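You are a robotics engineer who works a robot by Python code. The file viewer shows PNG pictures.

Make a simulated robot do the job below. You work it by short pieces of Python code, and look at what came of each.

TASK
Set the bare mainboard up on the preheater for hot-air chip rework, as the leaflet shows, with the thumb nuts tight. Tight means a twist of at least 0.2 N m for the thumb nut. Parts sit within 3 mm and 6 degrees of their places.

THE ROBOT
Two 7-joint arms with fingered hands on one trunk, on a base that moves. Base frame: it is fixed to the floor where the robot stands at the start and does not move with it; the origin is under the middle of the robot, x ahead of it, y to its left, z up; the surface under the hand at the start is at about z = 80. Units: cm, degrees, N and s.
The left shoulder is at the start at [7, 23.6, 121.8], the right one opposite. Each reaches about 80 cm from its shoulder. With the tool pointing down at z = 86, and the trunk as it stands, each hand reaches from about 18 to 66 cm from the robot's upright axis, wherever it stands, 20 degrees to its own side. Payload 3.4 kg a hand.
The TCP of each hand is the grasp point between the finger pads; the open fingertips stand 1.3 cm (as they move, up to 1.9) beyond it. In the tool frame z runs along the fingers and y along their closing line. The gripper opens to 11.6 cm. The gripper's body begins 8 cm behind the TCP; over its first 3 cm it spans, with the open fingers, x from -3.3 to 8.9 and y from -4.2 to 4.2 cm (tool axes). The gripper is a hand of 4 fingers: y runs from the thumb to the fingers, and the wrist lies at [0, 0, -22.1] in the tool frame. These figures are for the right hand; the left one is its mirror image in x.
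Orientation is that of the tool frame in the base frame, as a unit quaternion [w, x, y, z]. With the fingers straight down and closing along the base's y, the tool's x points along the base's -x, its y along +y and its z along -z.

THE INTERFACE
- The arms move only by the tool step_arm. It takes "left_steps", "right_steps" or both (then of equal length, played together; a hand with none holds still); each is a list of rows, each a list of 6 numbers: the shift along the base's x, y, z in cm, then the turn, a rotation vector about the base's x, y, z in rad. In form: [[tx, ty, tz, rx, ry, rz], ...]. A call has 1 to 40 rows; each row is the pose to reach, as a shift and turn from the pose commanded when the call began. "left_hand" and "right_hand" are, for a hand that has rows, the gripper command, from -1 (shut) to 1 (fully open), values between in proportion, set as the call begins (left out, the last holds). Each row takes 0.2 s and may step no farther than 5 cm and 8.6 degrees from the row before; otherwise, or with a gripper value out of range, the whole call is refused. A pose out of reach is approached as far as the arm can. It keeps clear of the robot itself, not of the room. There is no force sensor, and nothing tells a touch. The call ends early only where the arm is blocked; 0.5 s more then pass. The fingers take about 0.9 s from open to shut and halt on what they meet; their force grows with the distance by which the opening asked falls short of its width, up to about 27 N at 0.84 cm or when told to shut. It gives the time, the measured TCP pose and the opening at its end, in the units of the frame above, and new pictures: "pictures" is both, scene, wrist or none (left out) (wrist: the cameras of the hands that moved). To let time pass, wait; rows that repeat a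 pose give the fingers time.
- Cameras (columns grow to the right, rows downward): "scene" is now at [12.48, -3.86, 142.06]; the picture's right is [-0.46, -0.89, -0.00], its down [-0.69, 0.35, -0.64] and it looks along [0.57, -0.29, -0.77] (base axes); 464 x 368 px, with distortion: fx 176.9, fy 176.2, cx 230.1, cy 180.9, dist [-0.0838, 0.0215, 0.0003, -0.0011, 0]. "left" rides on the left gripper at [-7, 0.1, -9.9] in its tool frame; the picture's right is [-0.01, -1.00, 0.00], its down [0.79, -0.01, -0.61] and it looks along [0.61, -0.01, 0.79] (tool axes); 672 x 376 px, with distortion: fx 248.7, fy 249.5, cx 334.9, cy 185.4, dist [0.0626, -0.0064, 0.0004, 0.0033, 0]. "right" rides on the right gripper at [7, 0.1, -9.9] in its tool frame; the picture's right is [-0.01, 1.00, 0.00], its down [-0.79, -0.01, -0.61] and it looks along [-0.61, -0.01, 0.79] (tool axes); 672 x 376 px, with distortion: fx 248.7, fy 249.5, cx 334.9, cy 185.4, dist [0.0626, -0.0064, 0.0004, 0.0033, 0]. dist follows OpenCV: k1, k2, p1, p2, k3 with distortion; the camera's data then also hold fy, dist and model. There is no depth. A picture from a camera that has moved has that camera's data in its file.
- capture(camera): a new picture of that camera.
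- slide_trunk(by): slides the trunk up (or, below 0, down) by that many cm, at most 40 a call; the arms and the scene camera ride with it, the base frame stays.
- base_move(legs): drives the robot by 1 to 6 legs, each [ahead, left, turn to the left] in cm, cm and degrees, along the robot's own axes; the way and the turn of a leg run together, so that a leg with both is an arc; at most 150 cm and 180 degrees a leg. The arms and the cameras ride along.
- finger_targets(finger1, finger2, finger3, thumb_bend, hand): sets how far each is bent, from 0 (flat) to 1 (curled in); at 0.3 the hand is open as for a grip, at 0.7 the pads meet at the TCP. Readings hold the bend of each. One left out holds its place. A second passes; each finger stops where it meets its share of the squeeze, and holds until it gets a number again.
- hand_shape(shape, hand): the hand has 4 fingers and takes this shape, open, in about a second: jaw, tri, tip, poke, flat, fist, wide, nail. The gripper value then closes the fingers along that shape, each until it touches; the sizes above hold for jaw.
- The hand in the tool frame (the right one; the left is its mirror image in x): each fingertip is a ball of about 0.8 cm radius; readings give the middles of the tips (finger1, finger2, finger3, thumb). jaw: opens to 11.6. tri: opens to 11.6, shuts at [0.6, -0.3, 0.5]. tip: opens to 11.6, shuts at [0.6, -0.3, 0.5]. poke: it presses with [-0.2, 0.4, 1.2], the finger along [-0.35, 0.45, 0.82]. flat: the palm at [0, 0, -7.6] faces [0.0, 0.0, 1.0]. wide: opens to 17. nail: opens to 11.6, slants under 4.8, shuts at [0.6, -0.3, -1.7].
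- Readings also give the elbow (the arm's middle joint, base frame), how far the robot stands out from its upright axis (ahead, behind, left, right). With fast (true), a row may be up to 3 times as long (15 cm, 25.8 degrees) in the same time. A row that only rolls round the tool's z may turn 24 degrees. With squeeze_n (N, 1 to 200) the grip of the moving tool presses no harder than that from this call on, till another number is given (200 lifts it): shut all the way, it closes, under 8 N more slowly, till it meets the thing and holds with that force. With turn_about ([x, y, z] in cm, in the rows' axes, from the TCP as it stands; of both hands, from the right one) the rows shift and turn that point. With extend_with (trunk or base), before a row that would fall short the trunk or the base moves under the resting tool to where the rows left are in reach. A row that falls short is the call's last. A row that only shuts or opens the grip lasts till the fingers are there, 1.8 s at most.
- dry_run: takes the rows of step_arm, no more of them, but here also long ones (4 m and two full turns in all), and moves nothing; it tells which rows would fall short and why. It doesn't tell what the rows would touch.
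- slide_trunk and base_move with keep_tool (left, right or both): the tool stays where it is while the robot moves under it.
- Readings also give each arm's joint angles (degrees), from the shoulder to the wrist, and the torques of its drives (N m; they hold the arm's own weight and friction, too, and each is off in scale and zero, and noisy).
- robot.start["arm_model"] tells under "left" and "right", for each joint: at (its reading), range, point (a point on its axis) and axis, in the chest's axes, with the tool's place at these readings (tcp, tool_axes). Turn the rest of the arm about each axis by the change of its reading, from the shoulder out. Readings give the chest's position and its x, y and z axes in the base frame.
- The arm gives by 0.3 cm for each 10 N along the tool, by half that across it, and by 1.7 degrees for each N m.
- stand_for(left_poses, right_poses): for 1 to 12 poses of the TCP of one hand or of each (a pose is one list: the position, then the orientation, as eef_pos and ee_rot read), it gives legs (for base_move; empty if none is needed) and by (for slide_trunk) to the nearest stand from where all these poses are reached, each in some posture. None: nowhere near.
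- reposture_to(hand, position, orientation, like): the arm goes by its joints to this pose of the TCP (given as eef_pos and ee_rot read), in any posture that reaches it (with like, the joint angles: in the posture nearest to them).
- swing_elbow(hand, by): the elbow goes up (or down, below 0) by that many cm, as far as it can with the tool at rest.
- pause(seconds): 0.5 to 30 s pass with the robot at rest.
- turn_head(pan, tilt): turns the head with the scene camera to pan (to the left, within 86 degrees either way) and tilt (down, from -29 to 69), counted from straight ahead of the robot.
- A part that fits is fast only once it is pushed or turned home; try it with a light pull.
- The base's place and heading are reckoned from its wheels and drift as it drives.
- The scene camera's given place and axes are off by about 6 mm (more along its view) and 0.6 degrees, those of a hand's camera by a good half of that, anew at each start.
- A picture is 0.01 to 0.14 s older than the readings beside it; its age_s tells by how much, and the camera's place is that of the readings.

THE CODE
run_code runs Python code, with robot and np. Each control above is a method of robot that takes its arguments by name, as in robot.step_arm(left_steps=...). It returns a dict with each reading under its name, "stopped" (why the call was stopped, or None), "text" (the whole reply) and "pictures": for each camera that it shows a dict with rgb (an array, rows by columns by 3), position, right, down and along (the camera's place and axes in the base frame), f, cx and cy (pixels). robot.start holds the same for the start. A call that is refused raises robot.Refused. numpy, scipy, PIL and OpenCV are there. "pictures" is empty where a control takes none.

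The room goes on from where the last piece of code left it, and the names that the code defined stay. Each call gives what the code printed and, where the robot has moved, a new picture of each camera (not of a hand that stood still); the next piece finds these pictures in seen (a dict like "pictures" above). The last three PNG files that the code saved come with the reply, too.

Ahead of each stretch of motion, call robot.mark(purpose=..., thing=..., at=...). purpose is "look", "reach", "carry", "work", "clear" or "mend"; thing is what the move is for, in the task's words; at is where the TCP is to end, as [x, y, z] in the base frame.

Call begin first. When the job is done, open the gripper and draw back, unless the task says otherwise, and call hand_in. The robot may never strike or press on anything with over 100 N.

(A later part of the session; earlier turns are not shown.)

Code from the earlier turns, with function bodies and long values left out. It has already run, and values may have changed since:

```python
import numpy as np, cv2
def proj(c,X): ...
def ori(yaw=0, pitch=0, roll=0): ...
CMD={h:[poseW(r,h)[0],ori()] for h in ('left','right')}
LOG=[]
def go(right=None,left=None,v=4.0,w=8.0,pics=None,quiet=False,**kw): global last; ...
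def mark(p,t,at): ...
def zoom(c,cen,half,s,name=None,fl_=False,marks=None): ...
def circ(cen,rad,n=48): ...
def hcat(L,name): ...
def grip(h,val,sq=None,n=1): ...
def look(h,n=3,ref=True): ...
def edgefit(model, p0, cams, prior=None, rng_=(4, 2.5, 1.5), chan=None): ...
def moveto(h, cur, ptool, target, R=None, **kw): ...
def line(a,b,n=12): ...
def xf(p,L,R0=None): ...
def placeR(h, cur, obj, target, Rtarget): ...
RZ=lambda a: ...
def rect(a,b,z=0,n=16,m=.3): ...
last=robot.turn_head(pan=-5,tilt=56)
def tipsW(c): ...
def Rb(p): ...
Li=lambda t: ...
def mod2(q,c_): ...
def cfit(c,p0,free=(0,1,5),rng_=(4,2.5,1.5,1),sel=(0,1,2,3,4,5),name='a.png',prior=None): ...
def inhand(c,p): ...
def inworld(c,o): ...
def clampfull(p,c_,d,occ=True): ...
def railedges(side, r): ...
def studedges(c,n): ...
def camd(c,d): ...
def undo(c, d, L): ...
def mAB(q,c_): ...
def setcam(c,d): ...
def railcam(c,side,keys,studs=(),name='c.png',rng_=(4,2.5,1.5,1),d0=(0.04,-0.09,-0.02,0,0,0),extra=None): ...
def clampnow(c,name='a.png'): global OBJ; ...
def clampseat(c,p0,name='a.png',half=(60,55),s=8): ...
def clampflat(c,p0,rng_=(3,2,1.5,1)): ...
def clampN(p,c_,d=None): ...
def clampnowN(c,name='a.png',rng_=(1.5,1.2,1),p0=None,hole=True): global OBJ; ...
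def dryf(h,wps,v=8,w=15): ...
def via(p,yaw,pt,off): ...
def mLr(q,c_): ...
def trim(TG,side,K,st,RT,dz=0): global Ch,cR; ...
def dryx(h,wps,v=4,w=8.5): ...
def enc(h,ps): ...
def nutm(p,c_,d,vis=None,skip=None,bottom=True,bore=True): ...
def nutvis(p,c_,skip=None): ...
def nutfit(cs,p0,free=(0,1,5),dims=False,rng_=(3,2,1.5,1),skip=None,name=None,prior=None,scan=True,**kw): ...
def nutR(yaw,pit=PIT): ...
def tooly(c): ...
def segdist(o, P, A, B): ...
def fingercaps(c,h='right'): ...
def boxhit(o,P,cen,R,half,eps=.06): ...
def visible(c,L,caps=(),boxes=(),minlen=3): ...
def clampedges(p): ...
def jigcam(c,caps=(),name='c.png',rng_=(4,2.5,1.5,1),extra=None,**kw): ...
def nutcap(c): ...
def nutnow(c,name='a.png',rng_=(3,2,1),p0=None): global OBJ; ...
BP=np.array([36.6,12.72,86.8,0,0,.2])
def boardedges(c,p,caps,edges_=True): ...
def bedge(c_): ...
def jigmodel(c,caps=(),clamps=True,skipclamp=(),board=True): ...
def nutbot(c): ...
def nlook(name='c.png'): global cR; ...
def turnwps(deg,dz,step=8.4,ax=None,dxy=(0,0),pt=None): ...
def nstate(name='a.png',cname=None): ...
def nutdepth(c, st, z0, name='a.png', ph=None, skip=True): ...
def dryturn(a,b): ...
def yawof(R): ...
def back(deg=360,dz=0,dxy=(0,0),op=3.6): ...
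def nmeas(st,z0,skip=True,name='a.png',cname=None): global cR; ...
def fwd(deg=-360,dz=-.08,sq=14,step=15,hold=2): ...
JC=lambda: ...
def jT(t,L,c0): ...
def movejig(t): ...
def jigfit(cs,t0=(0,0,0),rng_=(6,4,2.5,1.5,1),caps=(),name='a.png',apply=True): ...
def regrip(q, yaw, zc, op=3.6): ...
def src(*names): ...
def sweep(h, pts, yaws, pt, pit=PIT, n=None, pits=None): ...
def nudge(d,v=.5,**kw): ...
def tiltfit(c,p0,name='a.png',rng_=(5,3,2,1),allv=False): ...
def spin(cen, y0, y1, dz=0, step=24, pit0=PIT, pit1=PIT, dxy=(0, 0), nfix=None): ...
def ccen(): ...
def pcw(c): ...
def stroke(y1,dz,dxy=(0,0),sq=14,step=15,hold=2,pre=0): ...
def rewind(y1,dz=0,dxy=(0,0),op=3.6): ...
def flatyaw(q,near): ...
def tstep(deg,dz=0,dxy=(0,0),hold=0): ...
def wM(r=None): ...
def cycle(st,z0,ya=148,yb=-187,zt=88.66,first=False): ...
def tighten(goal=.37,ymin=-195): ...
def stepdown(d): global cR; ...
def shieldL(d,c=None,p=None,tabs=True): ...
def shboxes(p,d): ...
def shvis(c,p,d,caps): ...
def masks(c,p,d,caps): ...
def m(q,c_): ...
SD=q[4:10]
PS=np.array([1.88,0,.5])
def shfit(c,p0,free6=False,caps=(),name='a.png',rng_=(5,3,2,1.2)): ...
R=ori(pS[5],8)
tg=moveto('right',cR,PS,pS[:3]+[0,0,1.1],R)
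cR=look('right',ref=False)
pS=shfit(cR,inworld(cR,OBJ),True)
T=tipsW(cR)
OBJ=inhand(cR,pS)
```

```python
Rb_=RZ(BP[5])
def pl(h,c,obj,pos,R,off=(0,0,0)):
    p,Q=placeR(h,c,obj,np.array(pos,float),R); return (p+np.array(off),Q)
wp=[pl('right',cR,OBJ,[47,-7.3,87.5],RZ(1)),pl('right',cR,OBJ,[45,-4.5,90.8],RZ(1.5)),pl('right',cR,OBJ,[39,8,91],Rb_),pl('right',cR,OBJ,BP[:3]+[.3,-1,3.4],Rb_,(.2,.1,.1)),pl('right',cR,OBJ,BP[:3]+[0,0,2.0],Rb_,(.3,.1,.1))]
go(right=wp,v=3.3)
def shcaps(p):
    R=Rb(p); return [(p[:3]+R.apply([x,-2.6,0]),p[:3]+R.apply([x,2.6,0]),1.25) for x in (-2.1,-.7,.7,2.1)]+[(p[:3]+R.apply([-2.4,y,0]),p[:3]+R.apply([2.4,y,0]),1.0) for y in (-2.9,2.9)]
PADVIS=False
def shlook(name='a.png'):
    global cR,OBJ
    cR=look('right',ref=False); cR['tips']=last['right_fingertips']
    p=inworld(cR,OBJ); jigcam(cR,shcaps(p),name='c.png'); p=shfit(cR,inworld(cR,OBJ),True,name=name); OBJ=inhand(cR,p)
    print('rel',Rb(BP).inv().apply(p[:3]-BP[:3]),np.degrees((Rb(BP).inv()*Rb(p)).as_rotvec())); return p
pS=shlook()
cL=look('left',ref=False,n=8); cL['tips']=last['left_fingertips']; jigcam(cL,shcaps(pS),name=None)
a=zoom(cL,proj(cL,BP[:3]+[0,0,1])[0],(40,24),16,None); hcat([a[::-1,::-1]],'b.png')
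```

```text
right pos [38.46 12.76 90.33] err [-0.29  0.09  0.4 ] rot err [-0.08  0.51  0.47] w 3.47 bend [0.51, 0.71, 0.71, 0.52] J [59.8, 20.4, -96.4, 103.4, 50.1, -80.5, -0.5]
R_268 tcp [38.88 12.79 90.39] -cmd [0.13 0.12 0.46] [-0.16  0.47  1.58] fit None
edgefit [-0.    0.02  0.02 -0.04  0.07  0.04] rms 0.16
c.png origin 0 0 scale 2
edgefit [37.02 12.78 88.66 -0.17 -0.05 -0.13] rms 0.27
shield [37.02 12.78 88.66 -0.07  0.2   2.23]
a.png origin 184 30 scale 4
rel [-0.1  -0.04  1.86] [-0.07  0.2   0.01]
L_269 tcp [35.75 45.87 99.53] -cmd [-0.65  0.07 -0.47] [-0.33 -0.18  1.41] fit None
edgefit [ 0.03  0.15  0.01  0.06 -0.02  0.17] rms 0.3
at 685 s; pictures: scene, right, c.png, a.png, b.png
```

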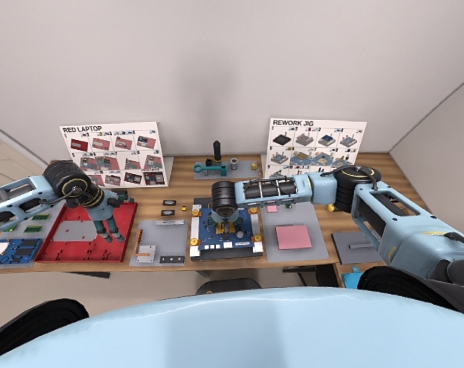

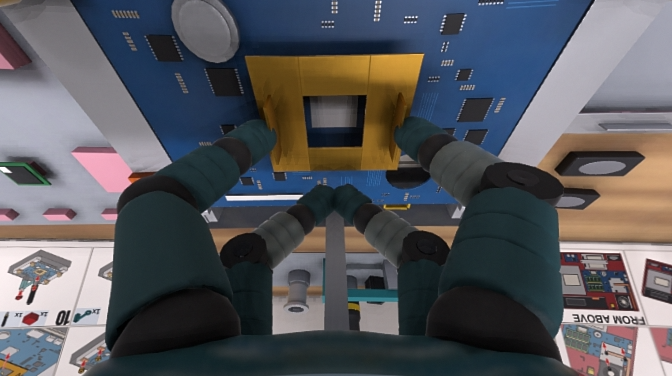

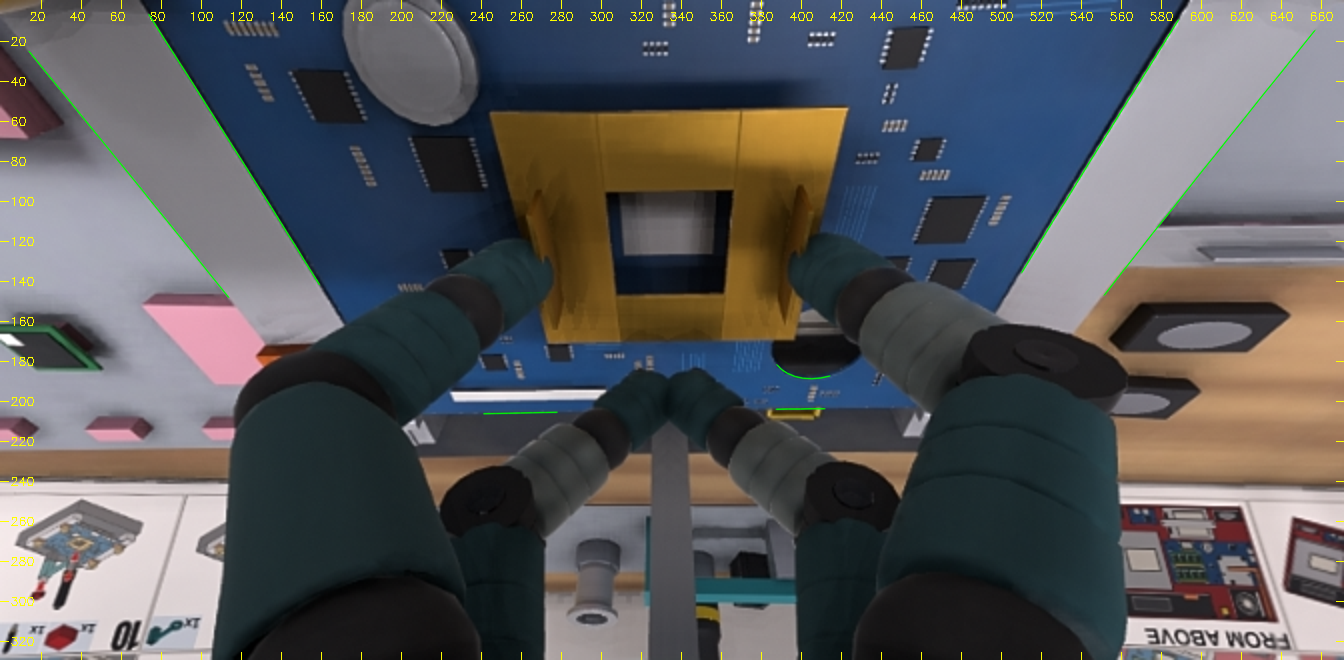

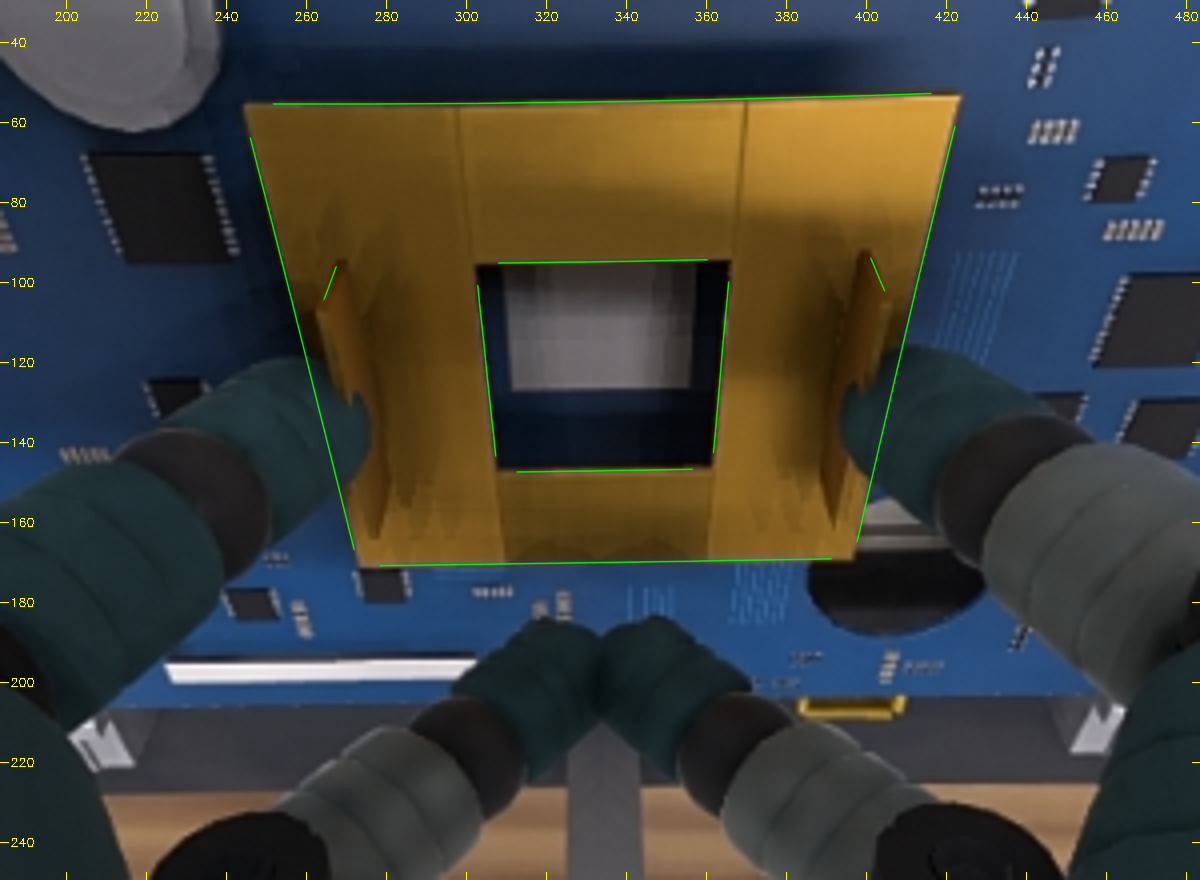

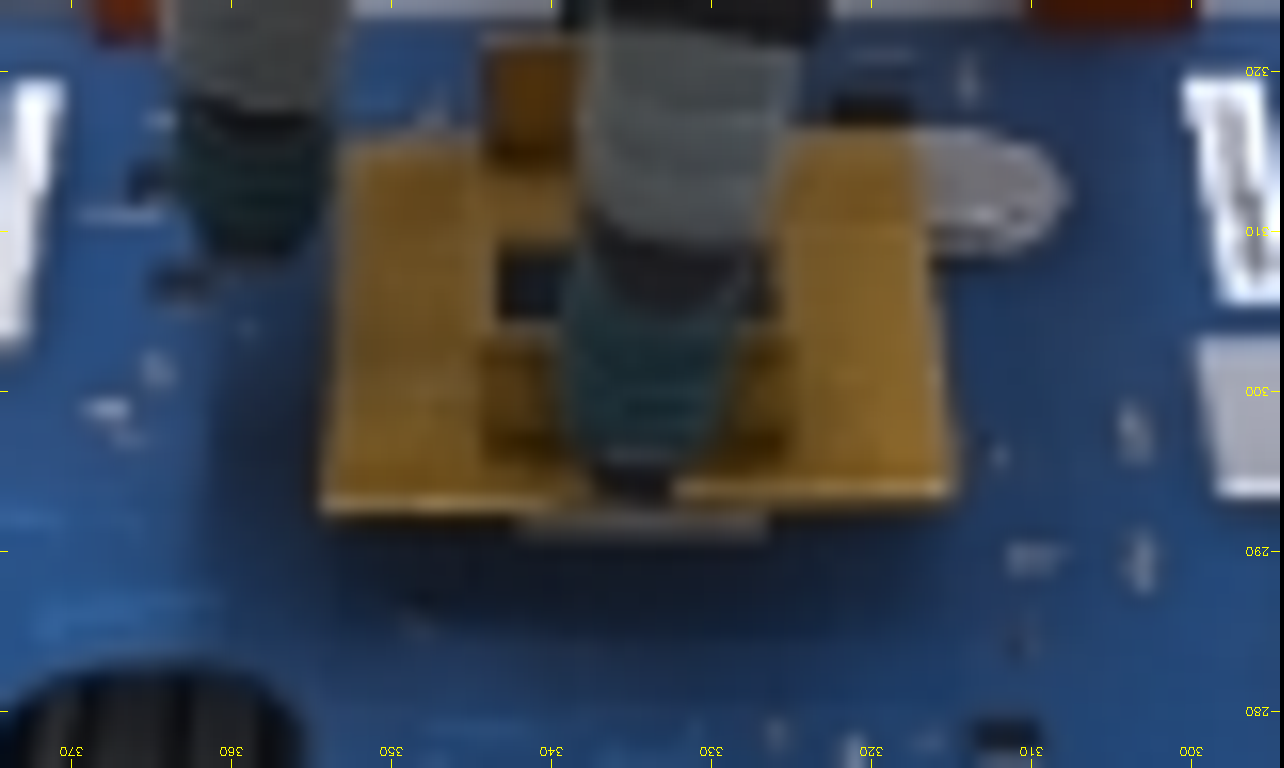

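```python
nudge([.1,.04,-1.1],.55)
pS=shlook()
padL=xf(BP,rect(1.255,1.255,n=8,m=.05))
zoom(cR,(334,120),(50,40),12,'b.png',marks=[(proj(cR,l),(255,0,0),'l') for l in padL]+[(proj(cR,l),(0,255,0),'l') for l in xf(pS,rect(SD[2],SD[2],n=8,m=.05))]);
```

```text
right pos [38.43 12.78 89.51] err [-0.41  0.07  0.68] rot err [-0.08  0.51  0.47] w 3.47 bend [0.51, 0.71, 0.71, 0.52] J [59.0, 19.9, -96.9, 101.7, 49.3, -79.2, -1.0]
R_270 tcp [39.06 12.83 89.41] -cmd [0.21 0.11 0.58] [-0.03  0.48  1.59] fit None
edgefit [-0.05  0.04  0.01 -0.04  0.06 -0.01] rms 0.16
c.png origin 0 0 scale 2
edgefit [37.16 12.83 87.68  0.1  -0.29  0.11] rms 0.27
shield [37.16 12.83 87.68  0.15 -0.08  2.3 ]
a.png origin 184 30 scale 4
rel [0.04 0.   0.88] [ 0.15 -0.09  0.07]
b.png origin 284 80 scale 12
at 686 s; pictures: scene, right, c.png, a.png, b.png
```

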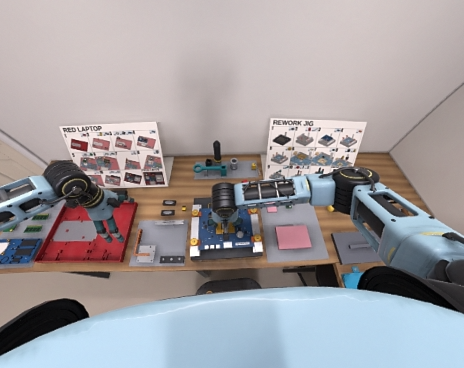

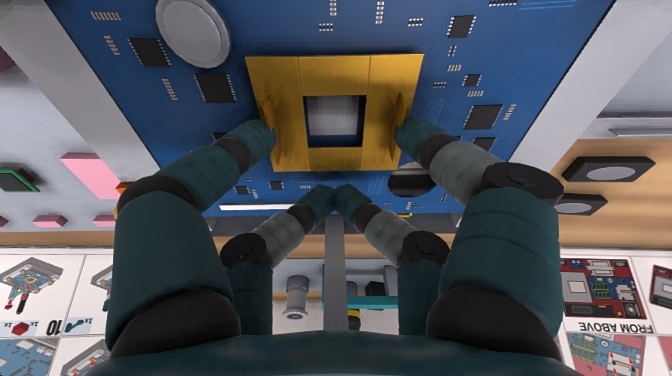

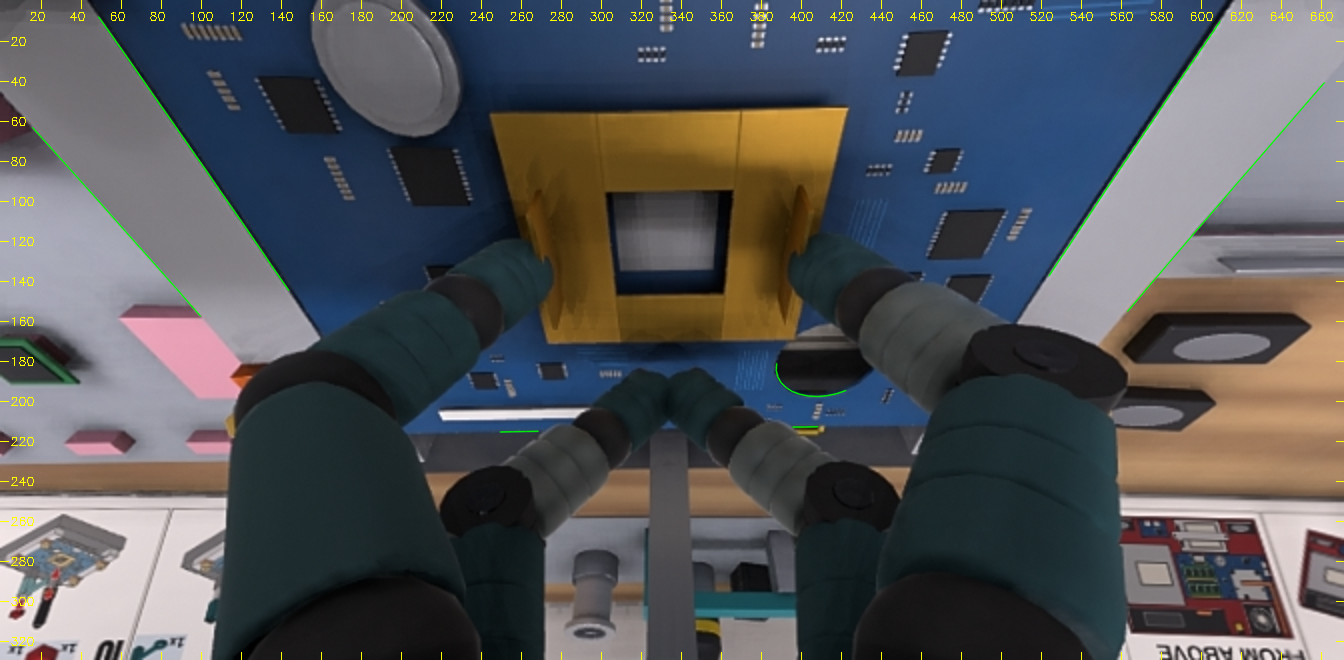

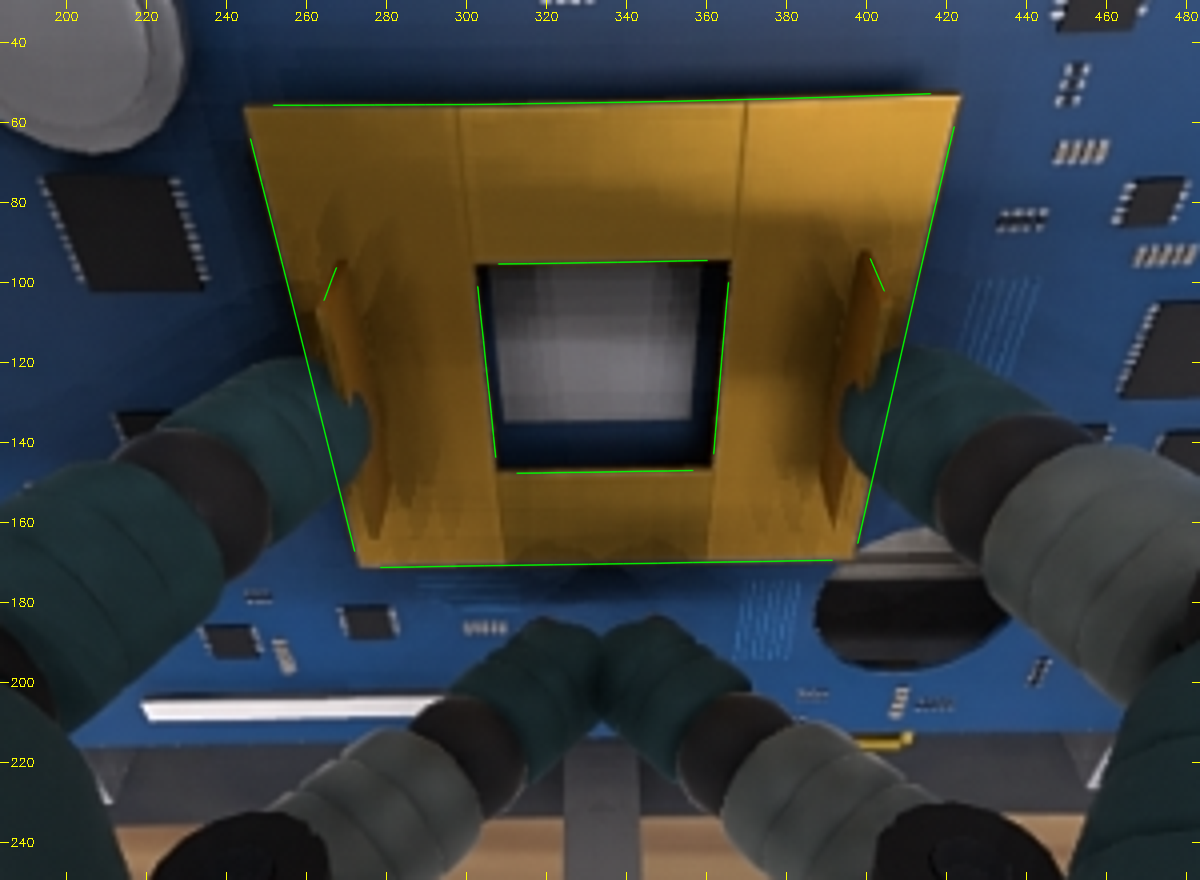

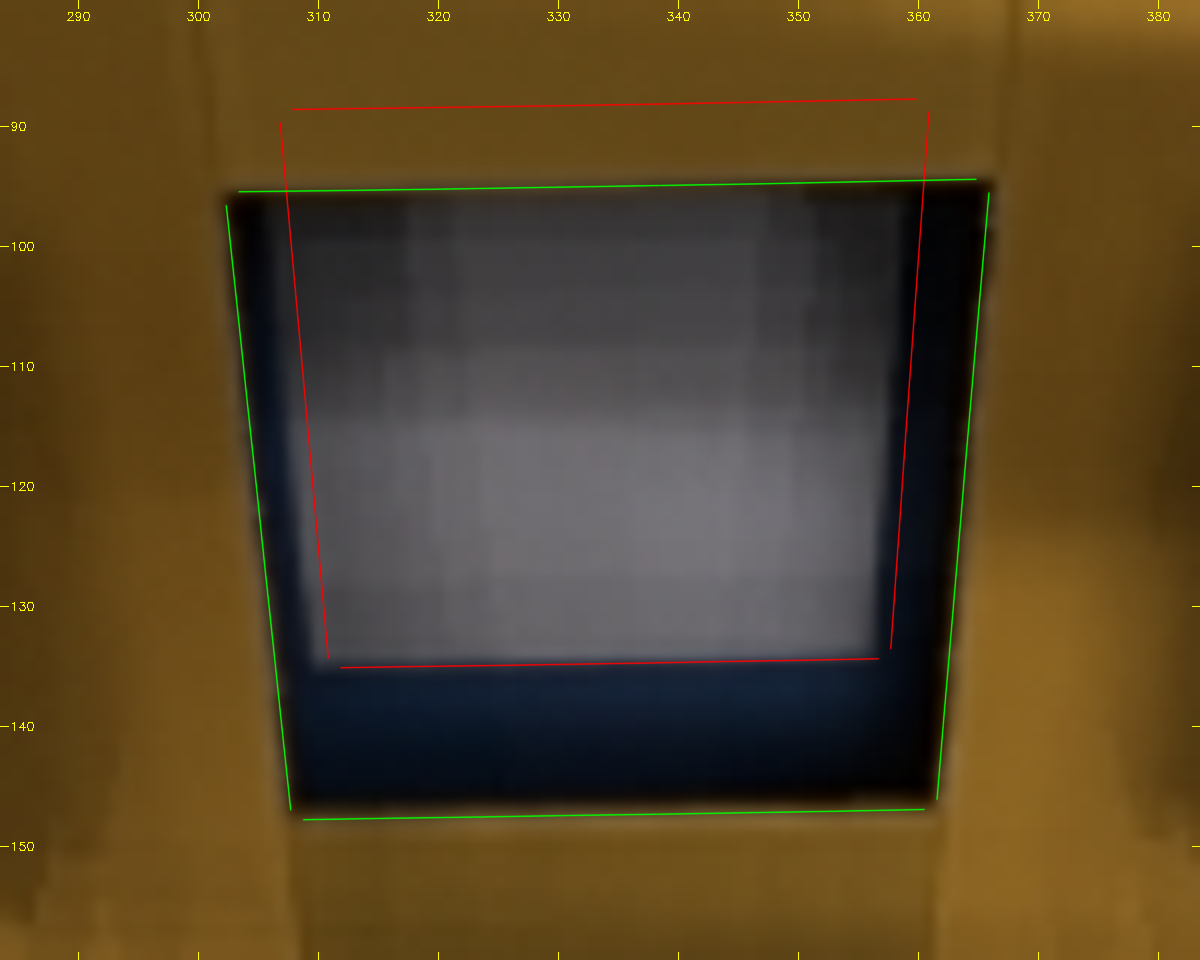

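```python
def padcheck(name='b.png'):
    P0=BP.copy()
    m=lambda q,c_: xf(np.r_[q[0],q[1],P0[2:]],[line([-.5,1.255,0],[1.1,1.255,0],8),line([-.5,-1.255,0],[1.1,-1.255,0],8),line([1.255,-1.1,0],[1.255,1.1,0],8)])
    q=edgefit(m,P0[:2],[cR],rng_=(2,1.2,1)); print('shield - pad',pS[:2]-q,pS[2]-BP[2])
    zoom(cR,(334,120),(50,40),12,name,marks=[(proj(cR,l),(255,0,0),'l') for l in m(q,cR)]+[(proj(cR,l),(0,255,0),'l') for l in xf(pS,rect(SD[2],SD[2],n=8,m=.05))]); return q
q=padcheck(None)
nudge(np.r_[q-pS[:2],-.45],.25)
pS=shlook(); q=padcheck(); print(last['right_joint torques'])
```

```text
edgefit [37.12 12.75] rms 0.16
shield - pad [0.05 0.08] 0.8770177205754663
right pos [38.62 12.82 89.1 ] err [-0.18  0.19  0.72] rot err [0.01 0.41 0.82] w 3.45 bend [0.51, 0.72, 0.72, 0.52] J [59.8, 19.9, -98.0, 101.4, 49.8, -78.2, -0.7]
R_271 tcp [38.94 12.72 89.19] -cmd [0.14 0.09 0.81] [0.03 0.4  1.75] fit None
edgefit [ 0.13  0.11 -0.04 -0.    0.07 -0.08] rms 0.2
c.png origin 0 0 scale 2
edgefit [37.24 12.78 87.48  0.13  0.14  0.02] rms 0.25
shield [37.24 12.78 87.48  0.38 -0.02  2.41]
a.png origin 184 30 scale 4
rel [ 0.12 -0.05  0.68] [ 0.38 -0.03  0.19]
edgefit [37.12 12.75] rms 0.15
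shield - pad [0.11 0.04] 0.680195826580416
b.png origin 284 80 scale 12
[8.96, -0.62, 3.14, 1.65, 0.15, -0.08, -0.02]
at 687 s; pictures: scene, c.png, a.png, b.png
```

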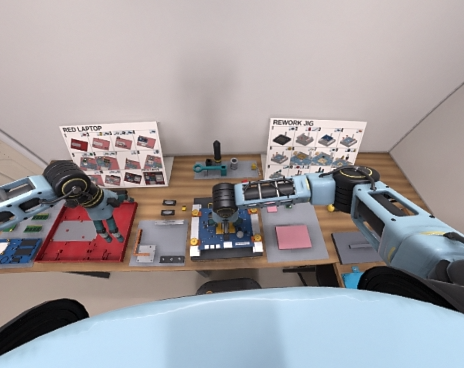

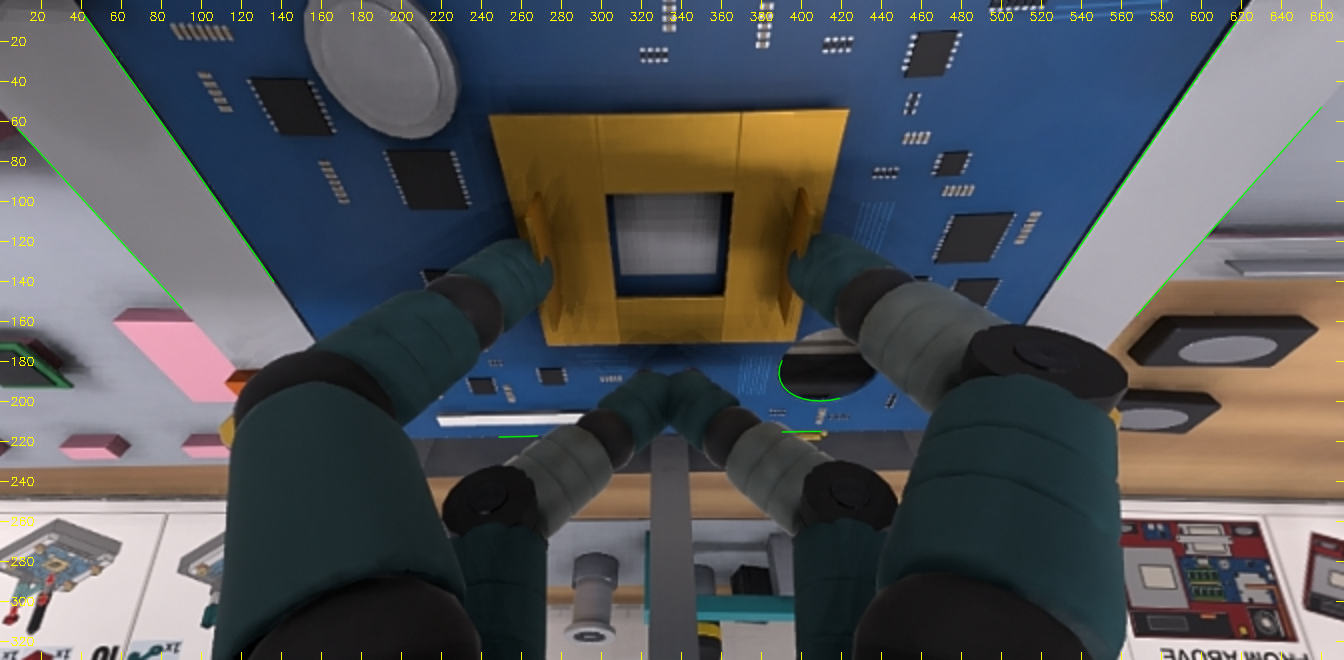

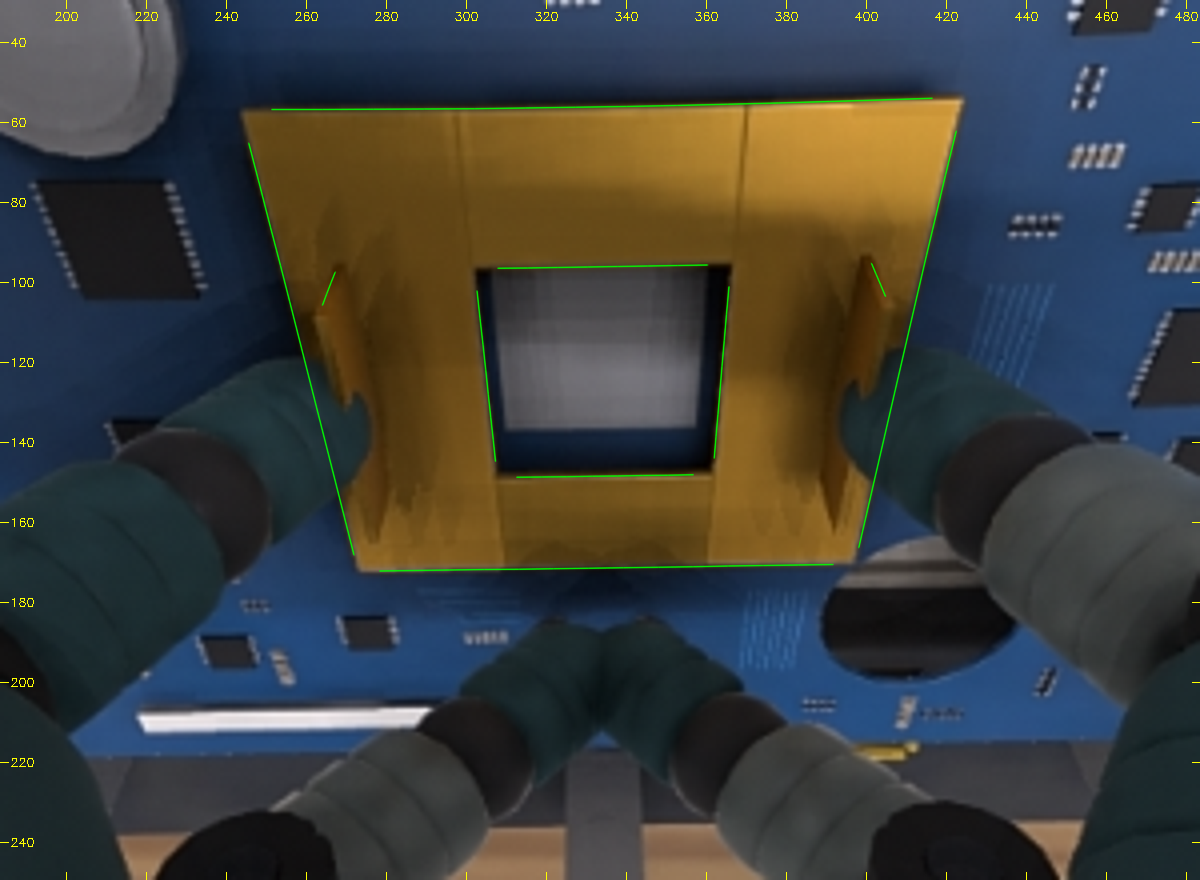

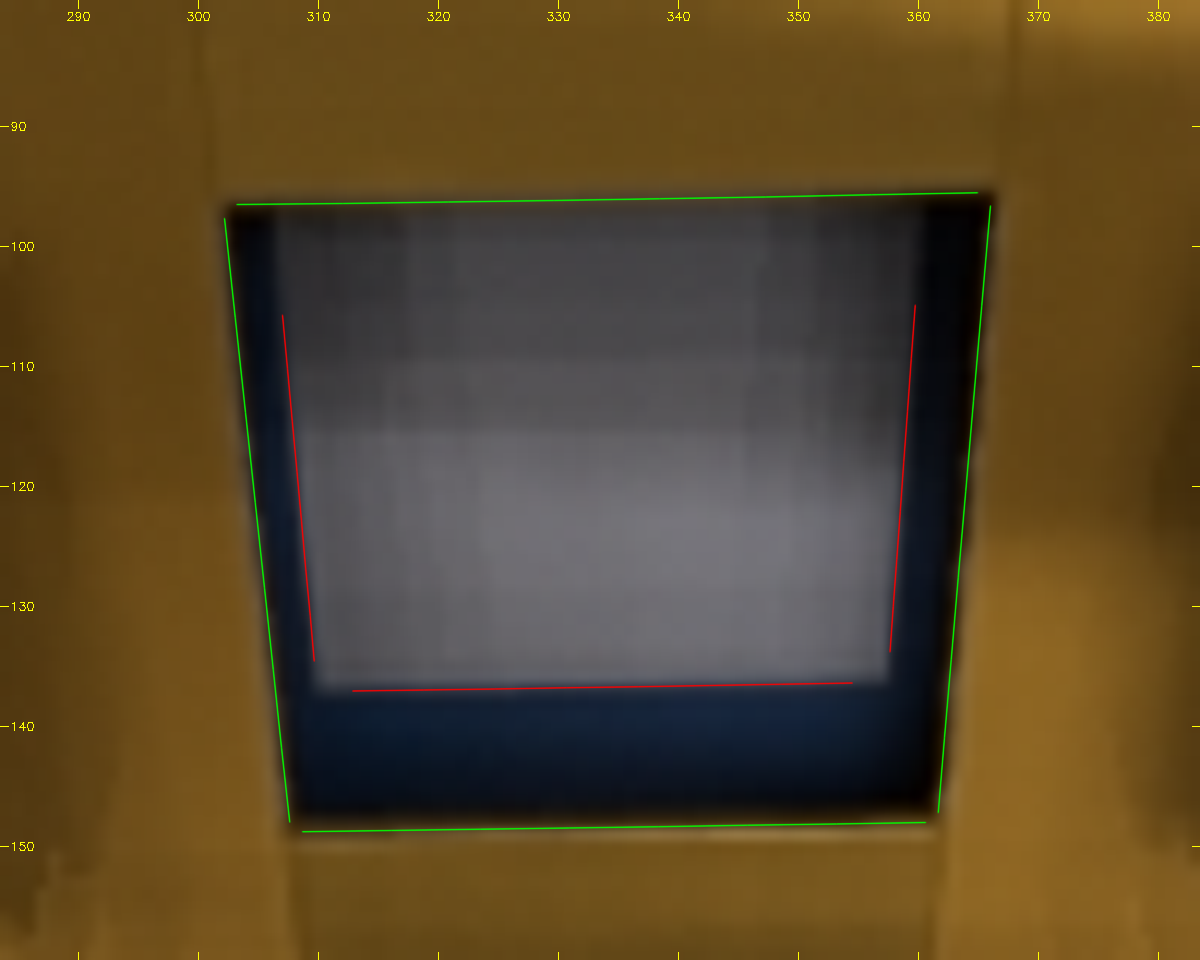

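```python
nudge([-.17,-.04,.04],.1)
pS=shlook(None); q=padcheck(); print(last['right_joint torques'])
```

```text
right pos [38.61 12.8  89.05] err [-0.01  0.21  0.63] rot err [-0.09  0.51  0.58] w 3.45 bend [0.51, 0.72, 0.72, 0.52] J [59.8, 19.9, -98.0, 101.6, 49.8, -78.4, -0.5]
R_272 tcp [38.95 12.72 89.08] -cmd [0.33 0.13 0.66] [-0.01  0.45  1.71] fit None
edgefit [ 0.01  0.12  0.09  0.02  0.09 -0.05] rms 0.18
c.png origin 0 0 scale 2
edgefit [37.14 12.79 87.49 -0.51 -0.45 -0.07] rms 0.23
shield [37.14 12.79 87.49 -0.16 -0.38  2.33]
rel [ 0.02 -0.04  0.69] [-0.17 -0.38  0.11]
edgefit [37.11 12.74] rms 0.17
shield - pad [0.03 0.05] 0.6880351079626337
b.png origin 284 80 scale 12
[8.55, -1.45, 3.33, 2.76, 0.23, -0.03, 0.06]
at 687 s; pictures: scene, c.png, b.png
```

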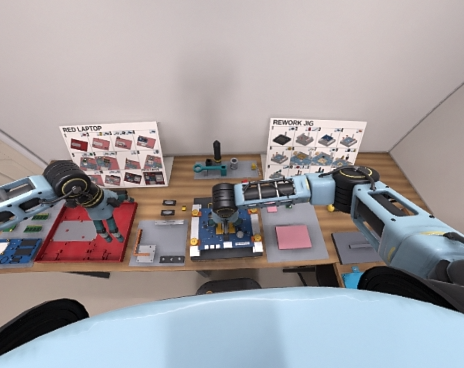

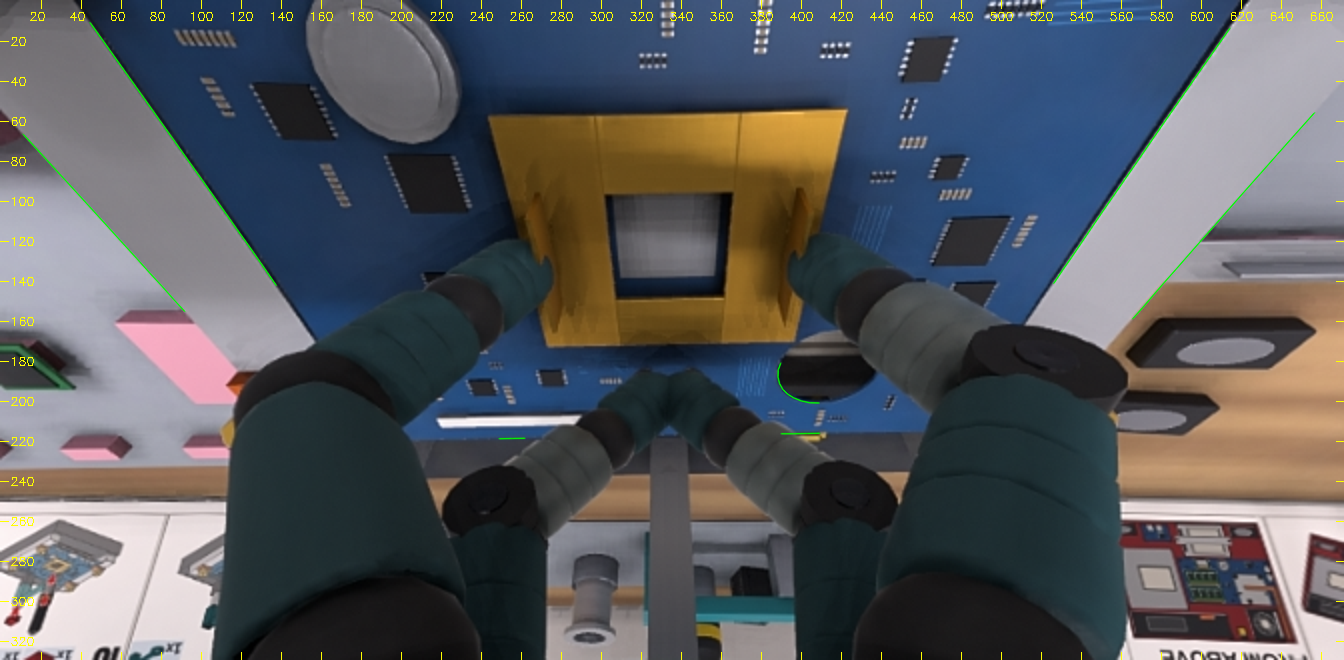

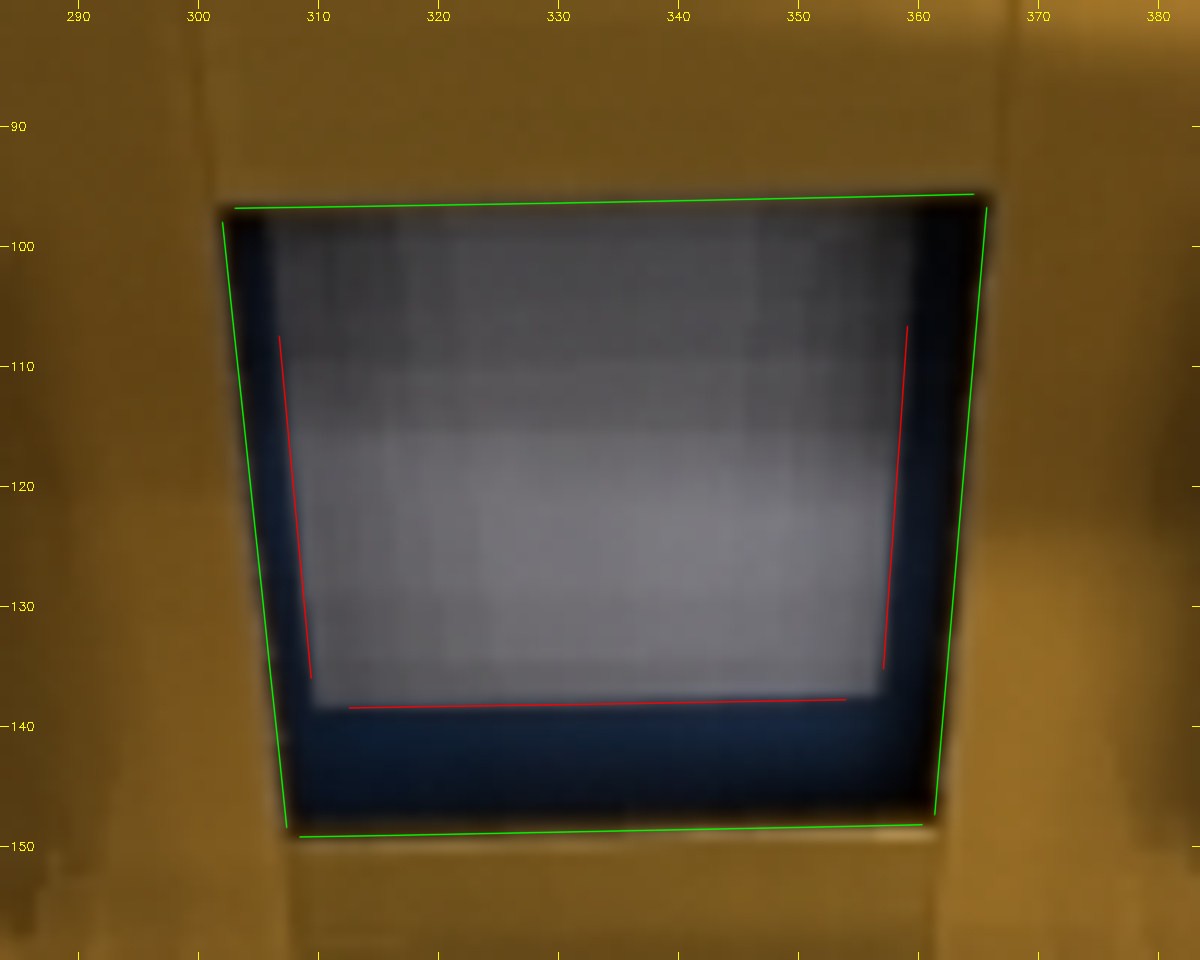

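```python
for r_,c_ in LOG[-5:]: print(r_['clock'],r_['right_joint torques'],r_['right_fingertips'][0],r_['right_fingertips'][3])
cL=look('left',ref=False,n=12); cL['tips']=last['left_fingertips']; 
rc=fingercaps(cR)
jigcam(cL,shcaps(pS)+rc,name=None)
mk=masks(cL,pS,SD,rc+fingercaps(cL,'left'))
Ls=[l for l in xf(pS,shieldL(SD))]
a=zoom(cL,proj(cL,BP[:3]+[0,0,1])[0],(36,22),18,None,marks=[(proj(cL,l),(0,255,0),'l') for l in Ls[:4]]+[(proj(cL,xf(BP,[circ([4.76,4.96,0],1.6,32)])[0]),(255,0,0),'l')]); a2=zoom(cL,proj(cL,BP[:3]+[0,0,1])[0],(36,22),18,None)
hcat([a[::-1,::-1]],'a.png'); hcat([a2[::-1,::-1]],'b.png')
```

```text
682.0 [12.01, 1.98, 5.31, 2.07, -0.03, 0.0, 0.01] [1.9, 3.44, 0.53] [1.86, -3.39, 0.43]
684.8 [10.42, -1.87, 5.3, 3.17, -0.19, 0.11, 0.05] [1.9, 3.44, 0.53] [1.86, -3.39, 0.43]
685.8 [10.48, -1.26, 4.98, 3.1, -0.2, 0.1, 0.06] [1.9, 3.44, 0.53] [1.86, -3.39, 0.43]
686.5 [8.96, -0.62, 3.14, 1.65, 0.15, -0.08, -0.02] [1.9, 3.44, 0.53] [1.86, -3.39, 0.43]
687.1 [8.55, -1.45, 3.33, 2.76, 0.23, -0.03, 0.06] [1.9, 3.44, 0.53] [1.86, -3.39, 0.43]
L_273 tcp [35.76 45.86 99.52] -cmd [-0.64  0.05 -0.48] [-0.35 -0.17  1.41] fit None
edgefit [ 0.02  0.18  0.02  0.04 -0.04  0.16] rms 0.3
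at 687 s; pictures: a.png, b.png
```

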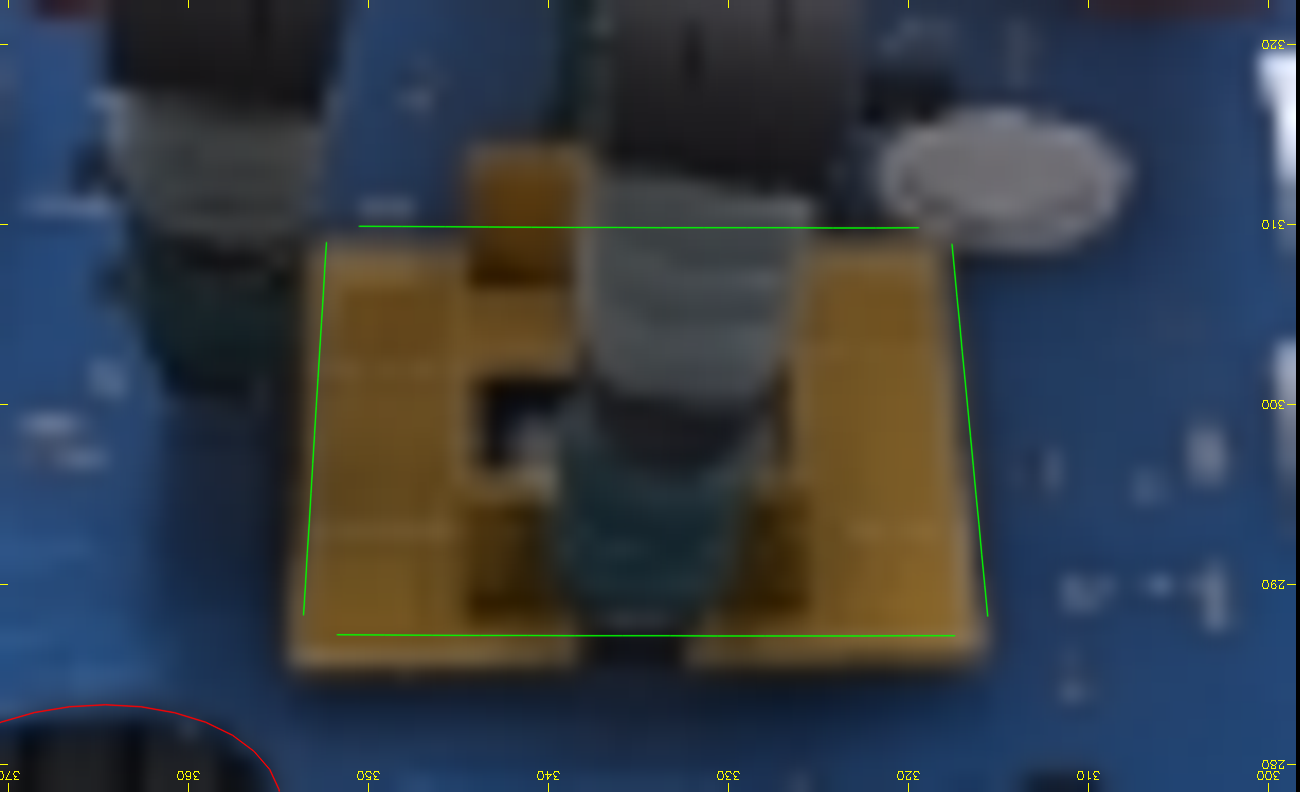

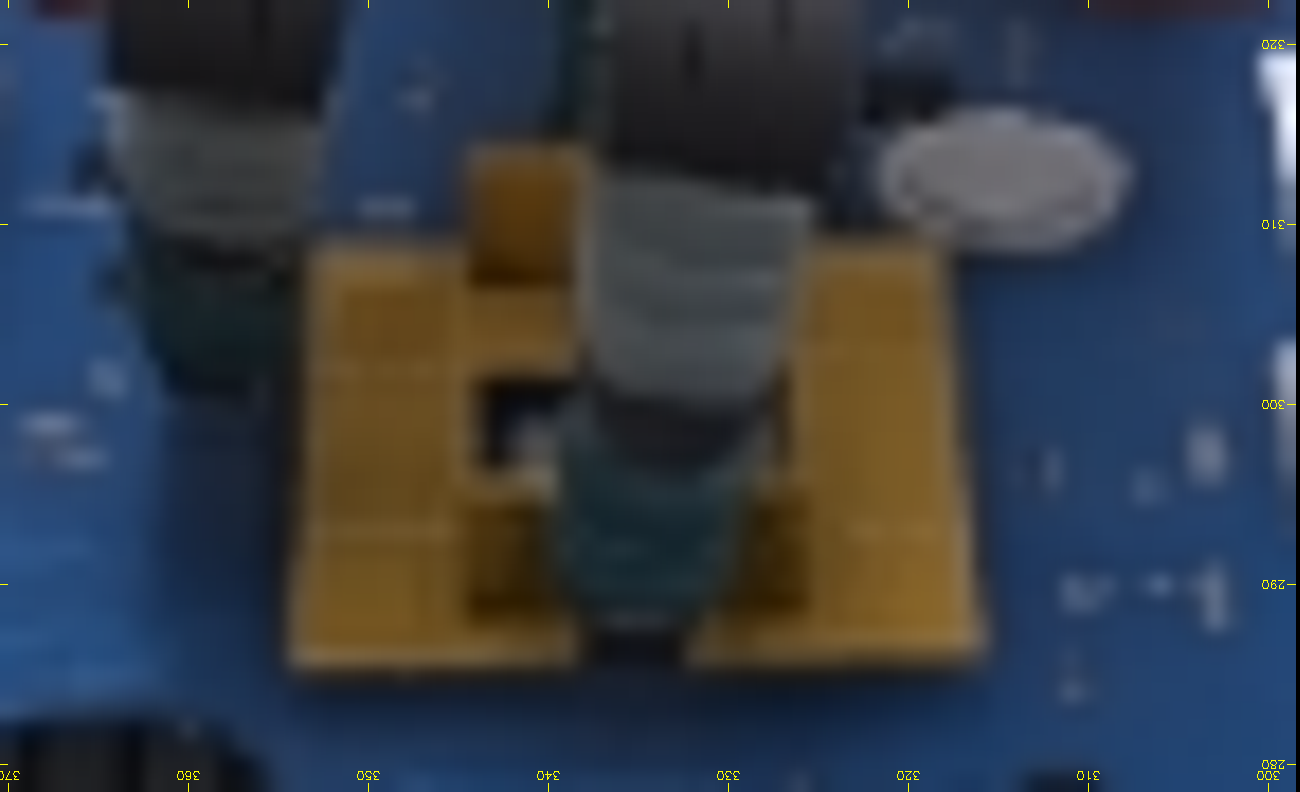

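```python
nudge([-.13,-.06,0],.1)
pS=shlook(None); q=padcheck(); print(last['right_joint torques'])
```

```text
right pos [38.27 12.73 88.9 ] err [-0.23  0.2   0.48] rot err [0.02 0.41 0.7 ] w 3.42 bend [0.51, 0.72, 0.72, 0.52] J [59.5, 20.3, -98.3, 102.1, 49.3, -78.3, -0.1]
R_274 tcp [38.73 12.48 89.02] -cmd [ 0.24 -0.05  0.6 ] [0.03 0.48 1.65] fit None
edgefit [-0.01  0.22 -0.04 -0.04  0.05 -0.03] rms 0.19
c.png origin 0 0 scale 2
edgefit [36.95 12.68 87.24  0.44 -2.04 -0.09] rms 0.25
shield [36.95 12.68 87.24  0.22 -2.45  2.2 ]
rel [-0.18 -0.14  0.44] [ 0.17 -2.46 -0.03]
edgefit [37.12 12.75] rms 0.14
shield - pad [-0.18 -0.07] 0.44146633388176326
b.png origin 284 80 scale 12
[10.22, -0.52, 4.54, 2.65, -0.14, -0.32, -0.02]
at 688 s; pictures: scene, c.png, b.png
```

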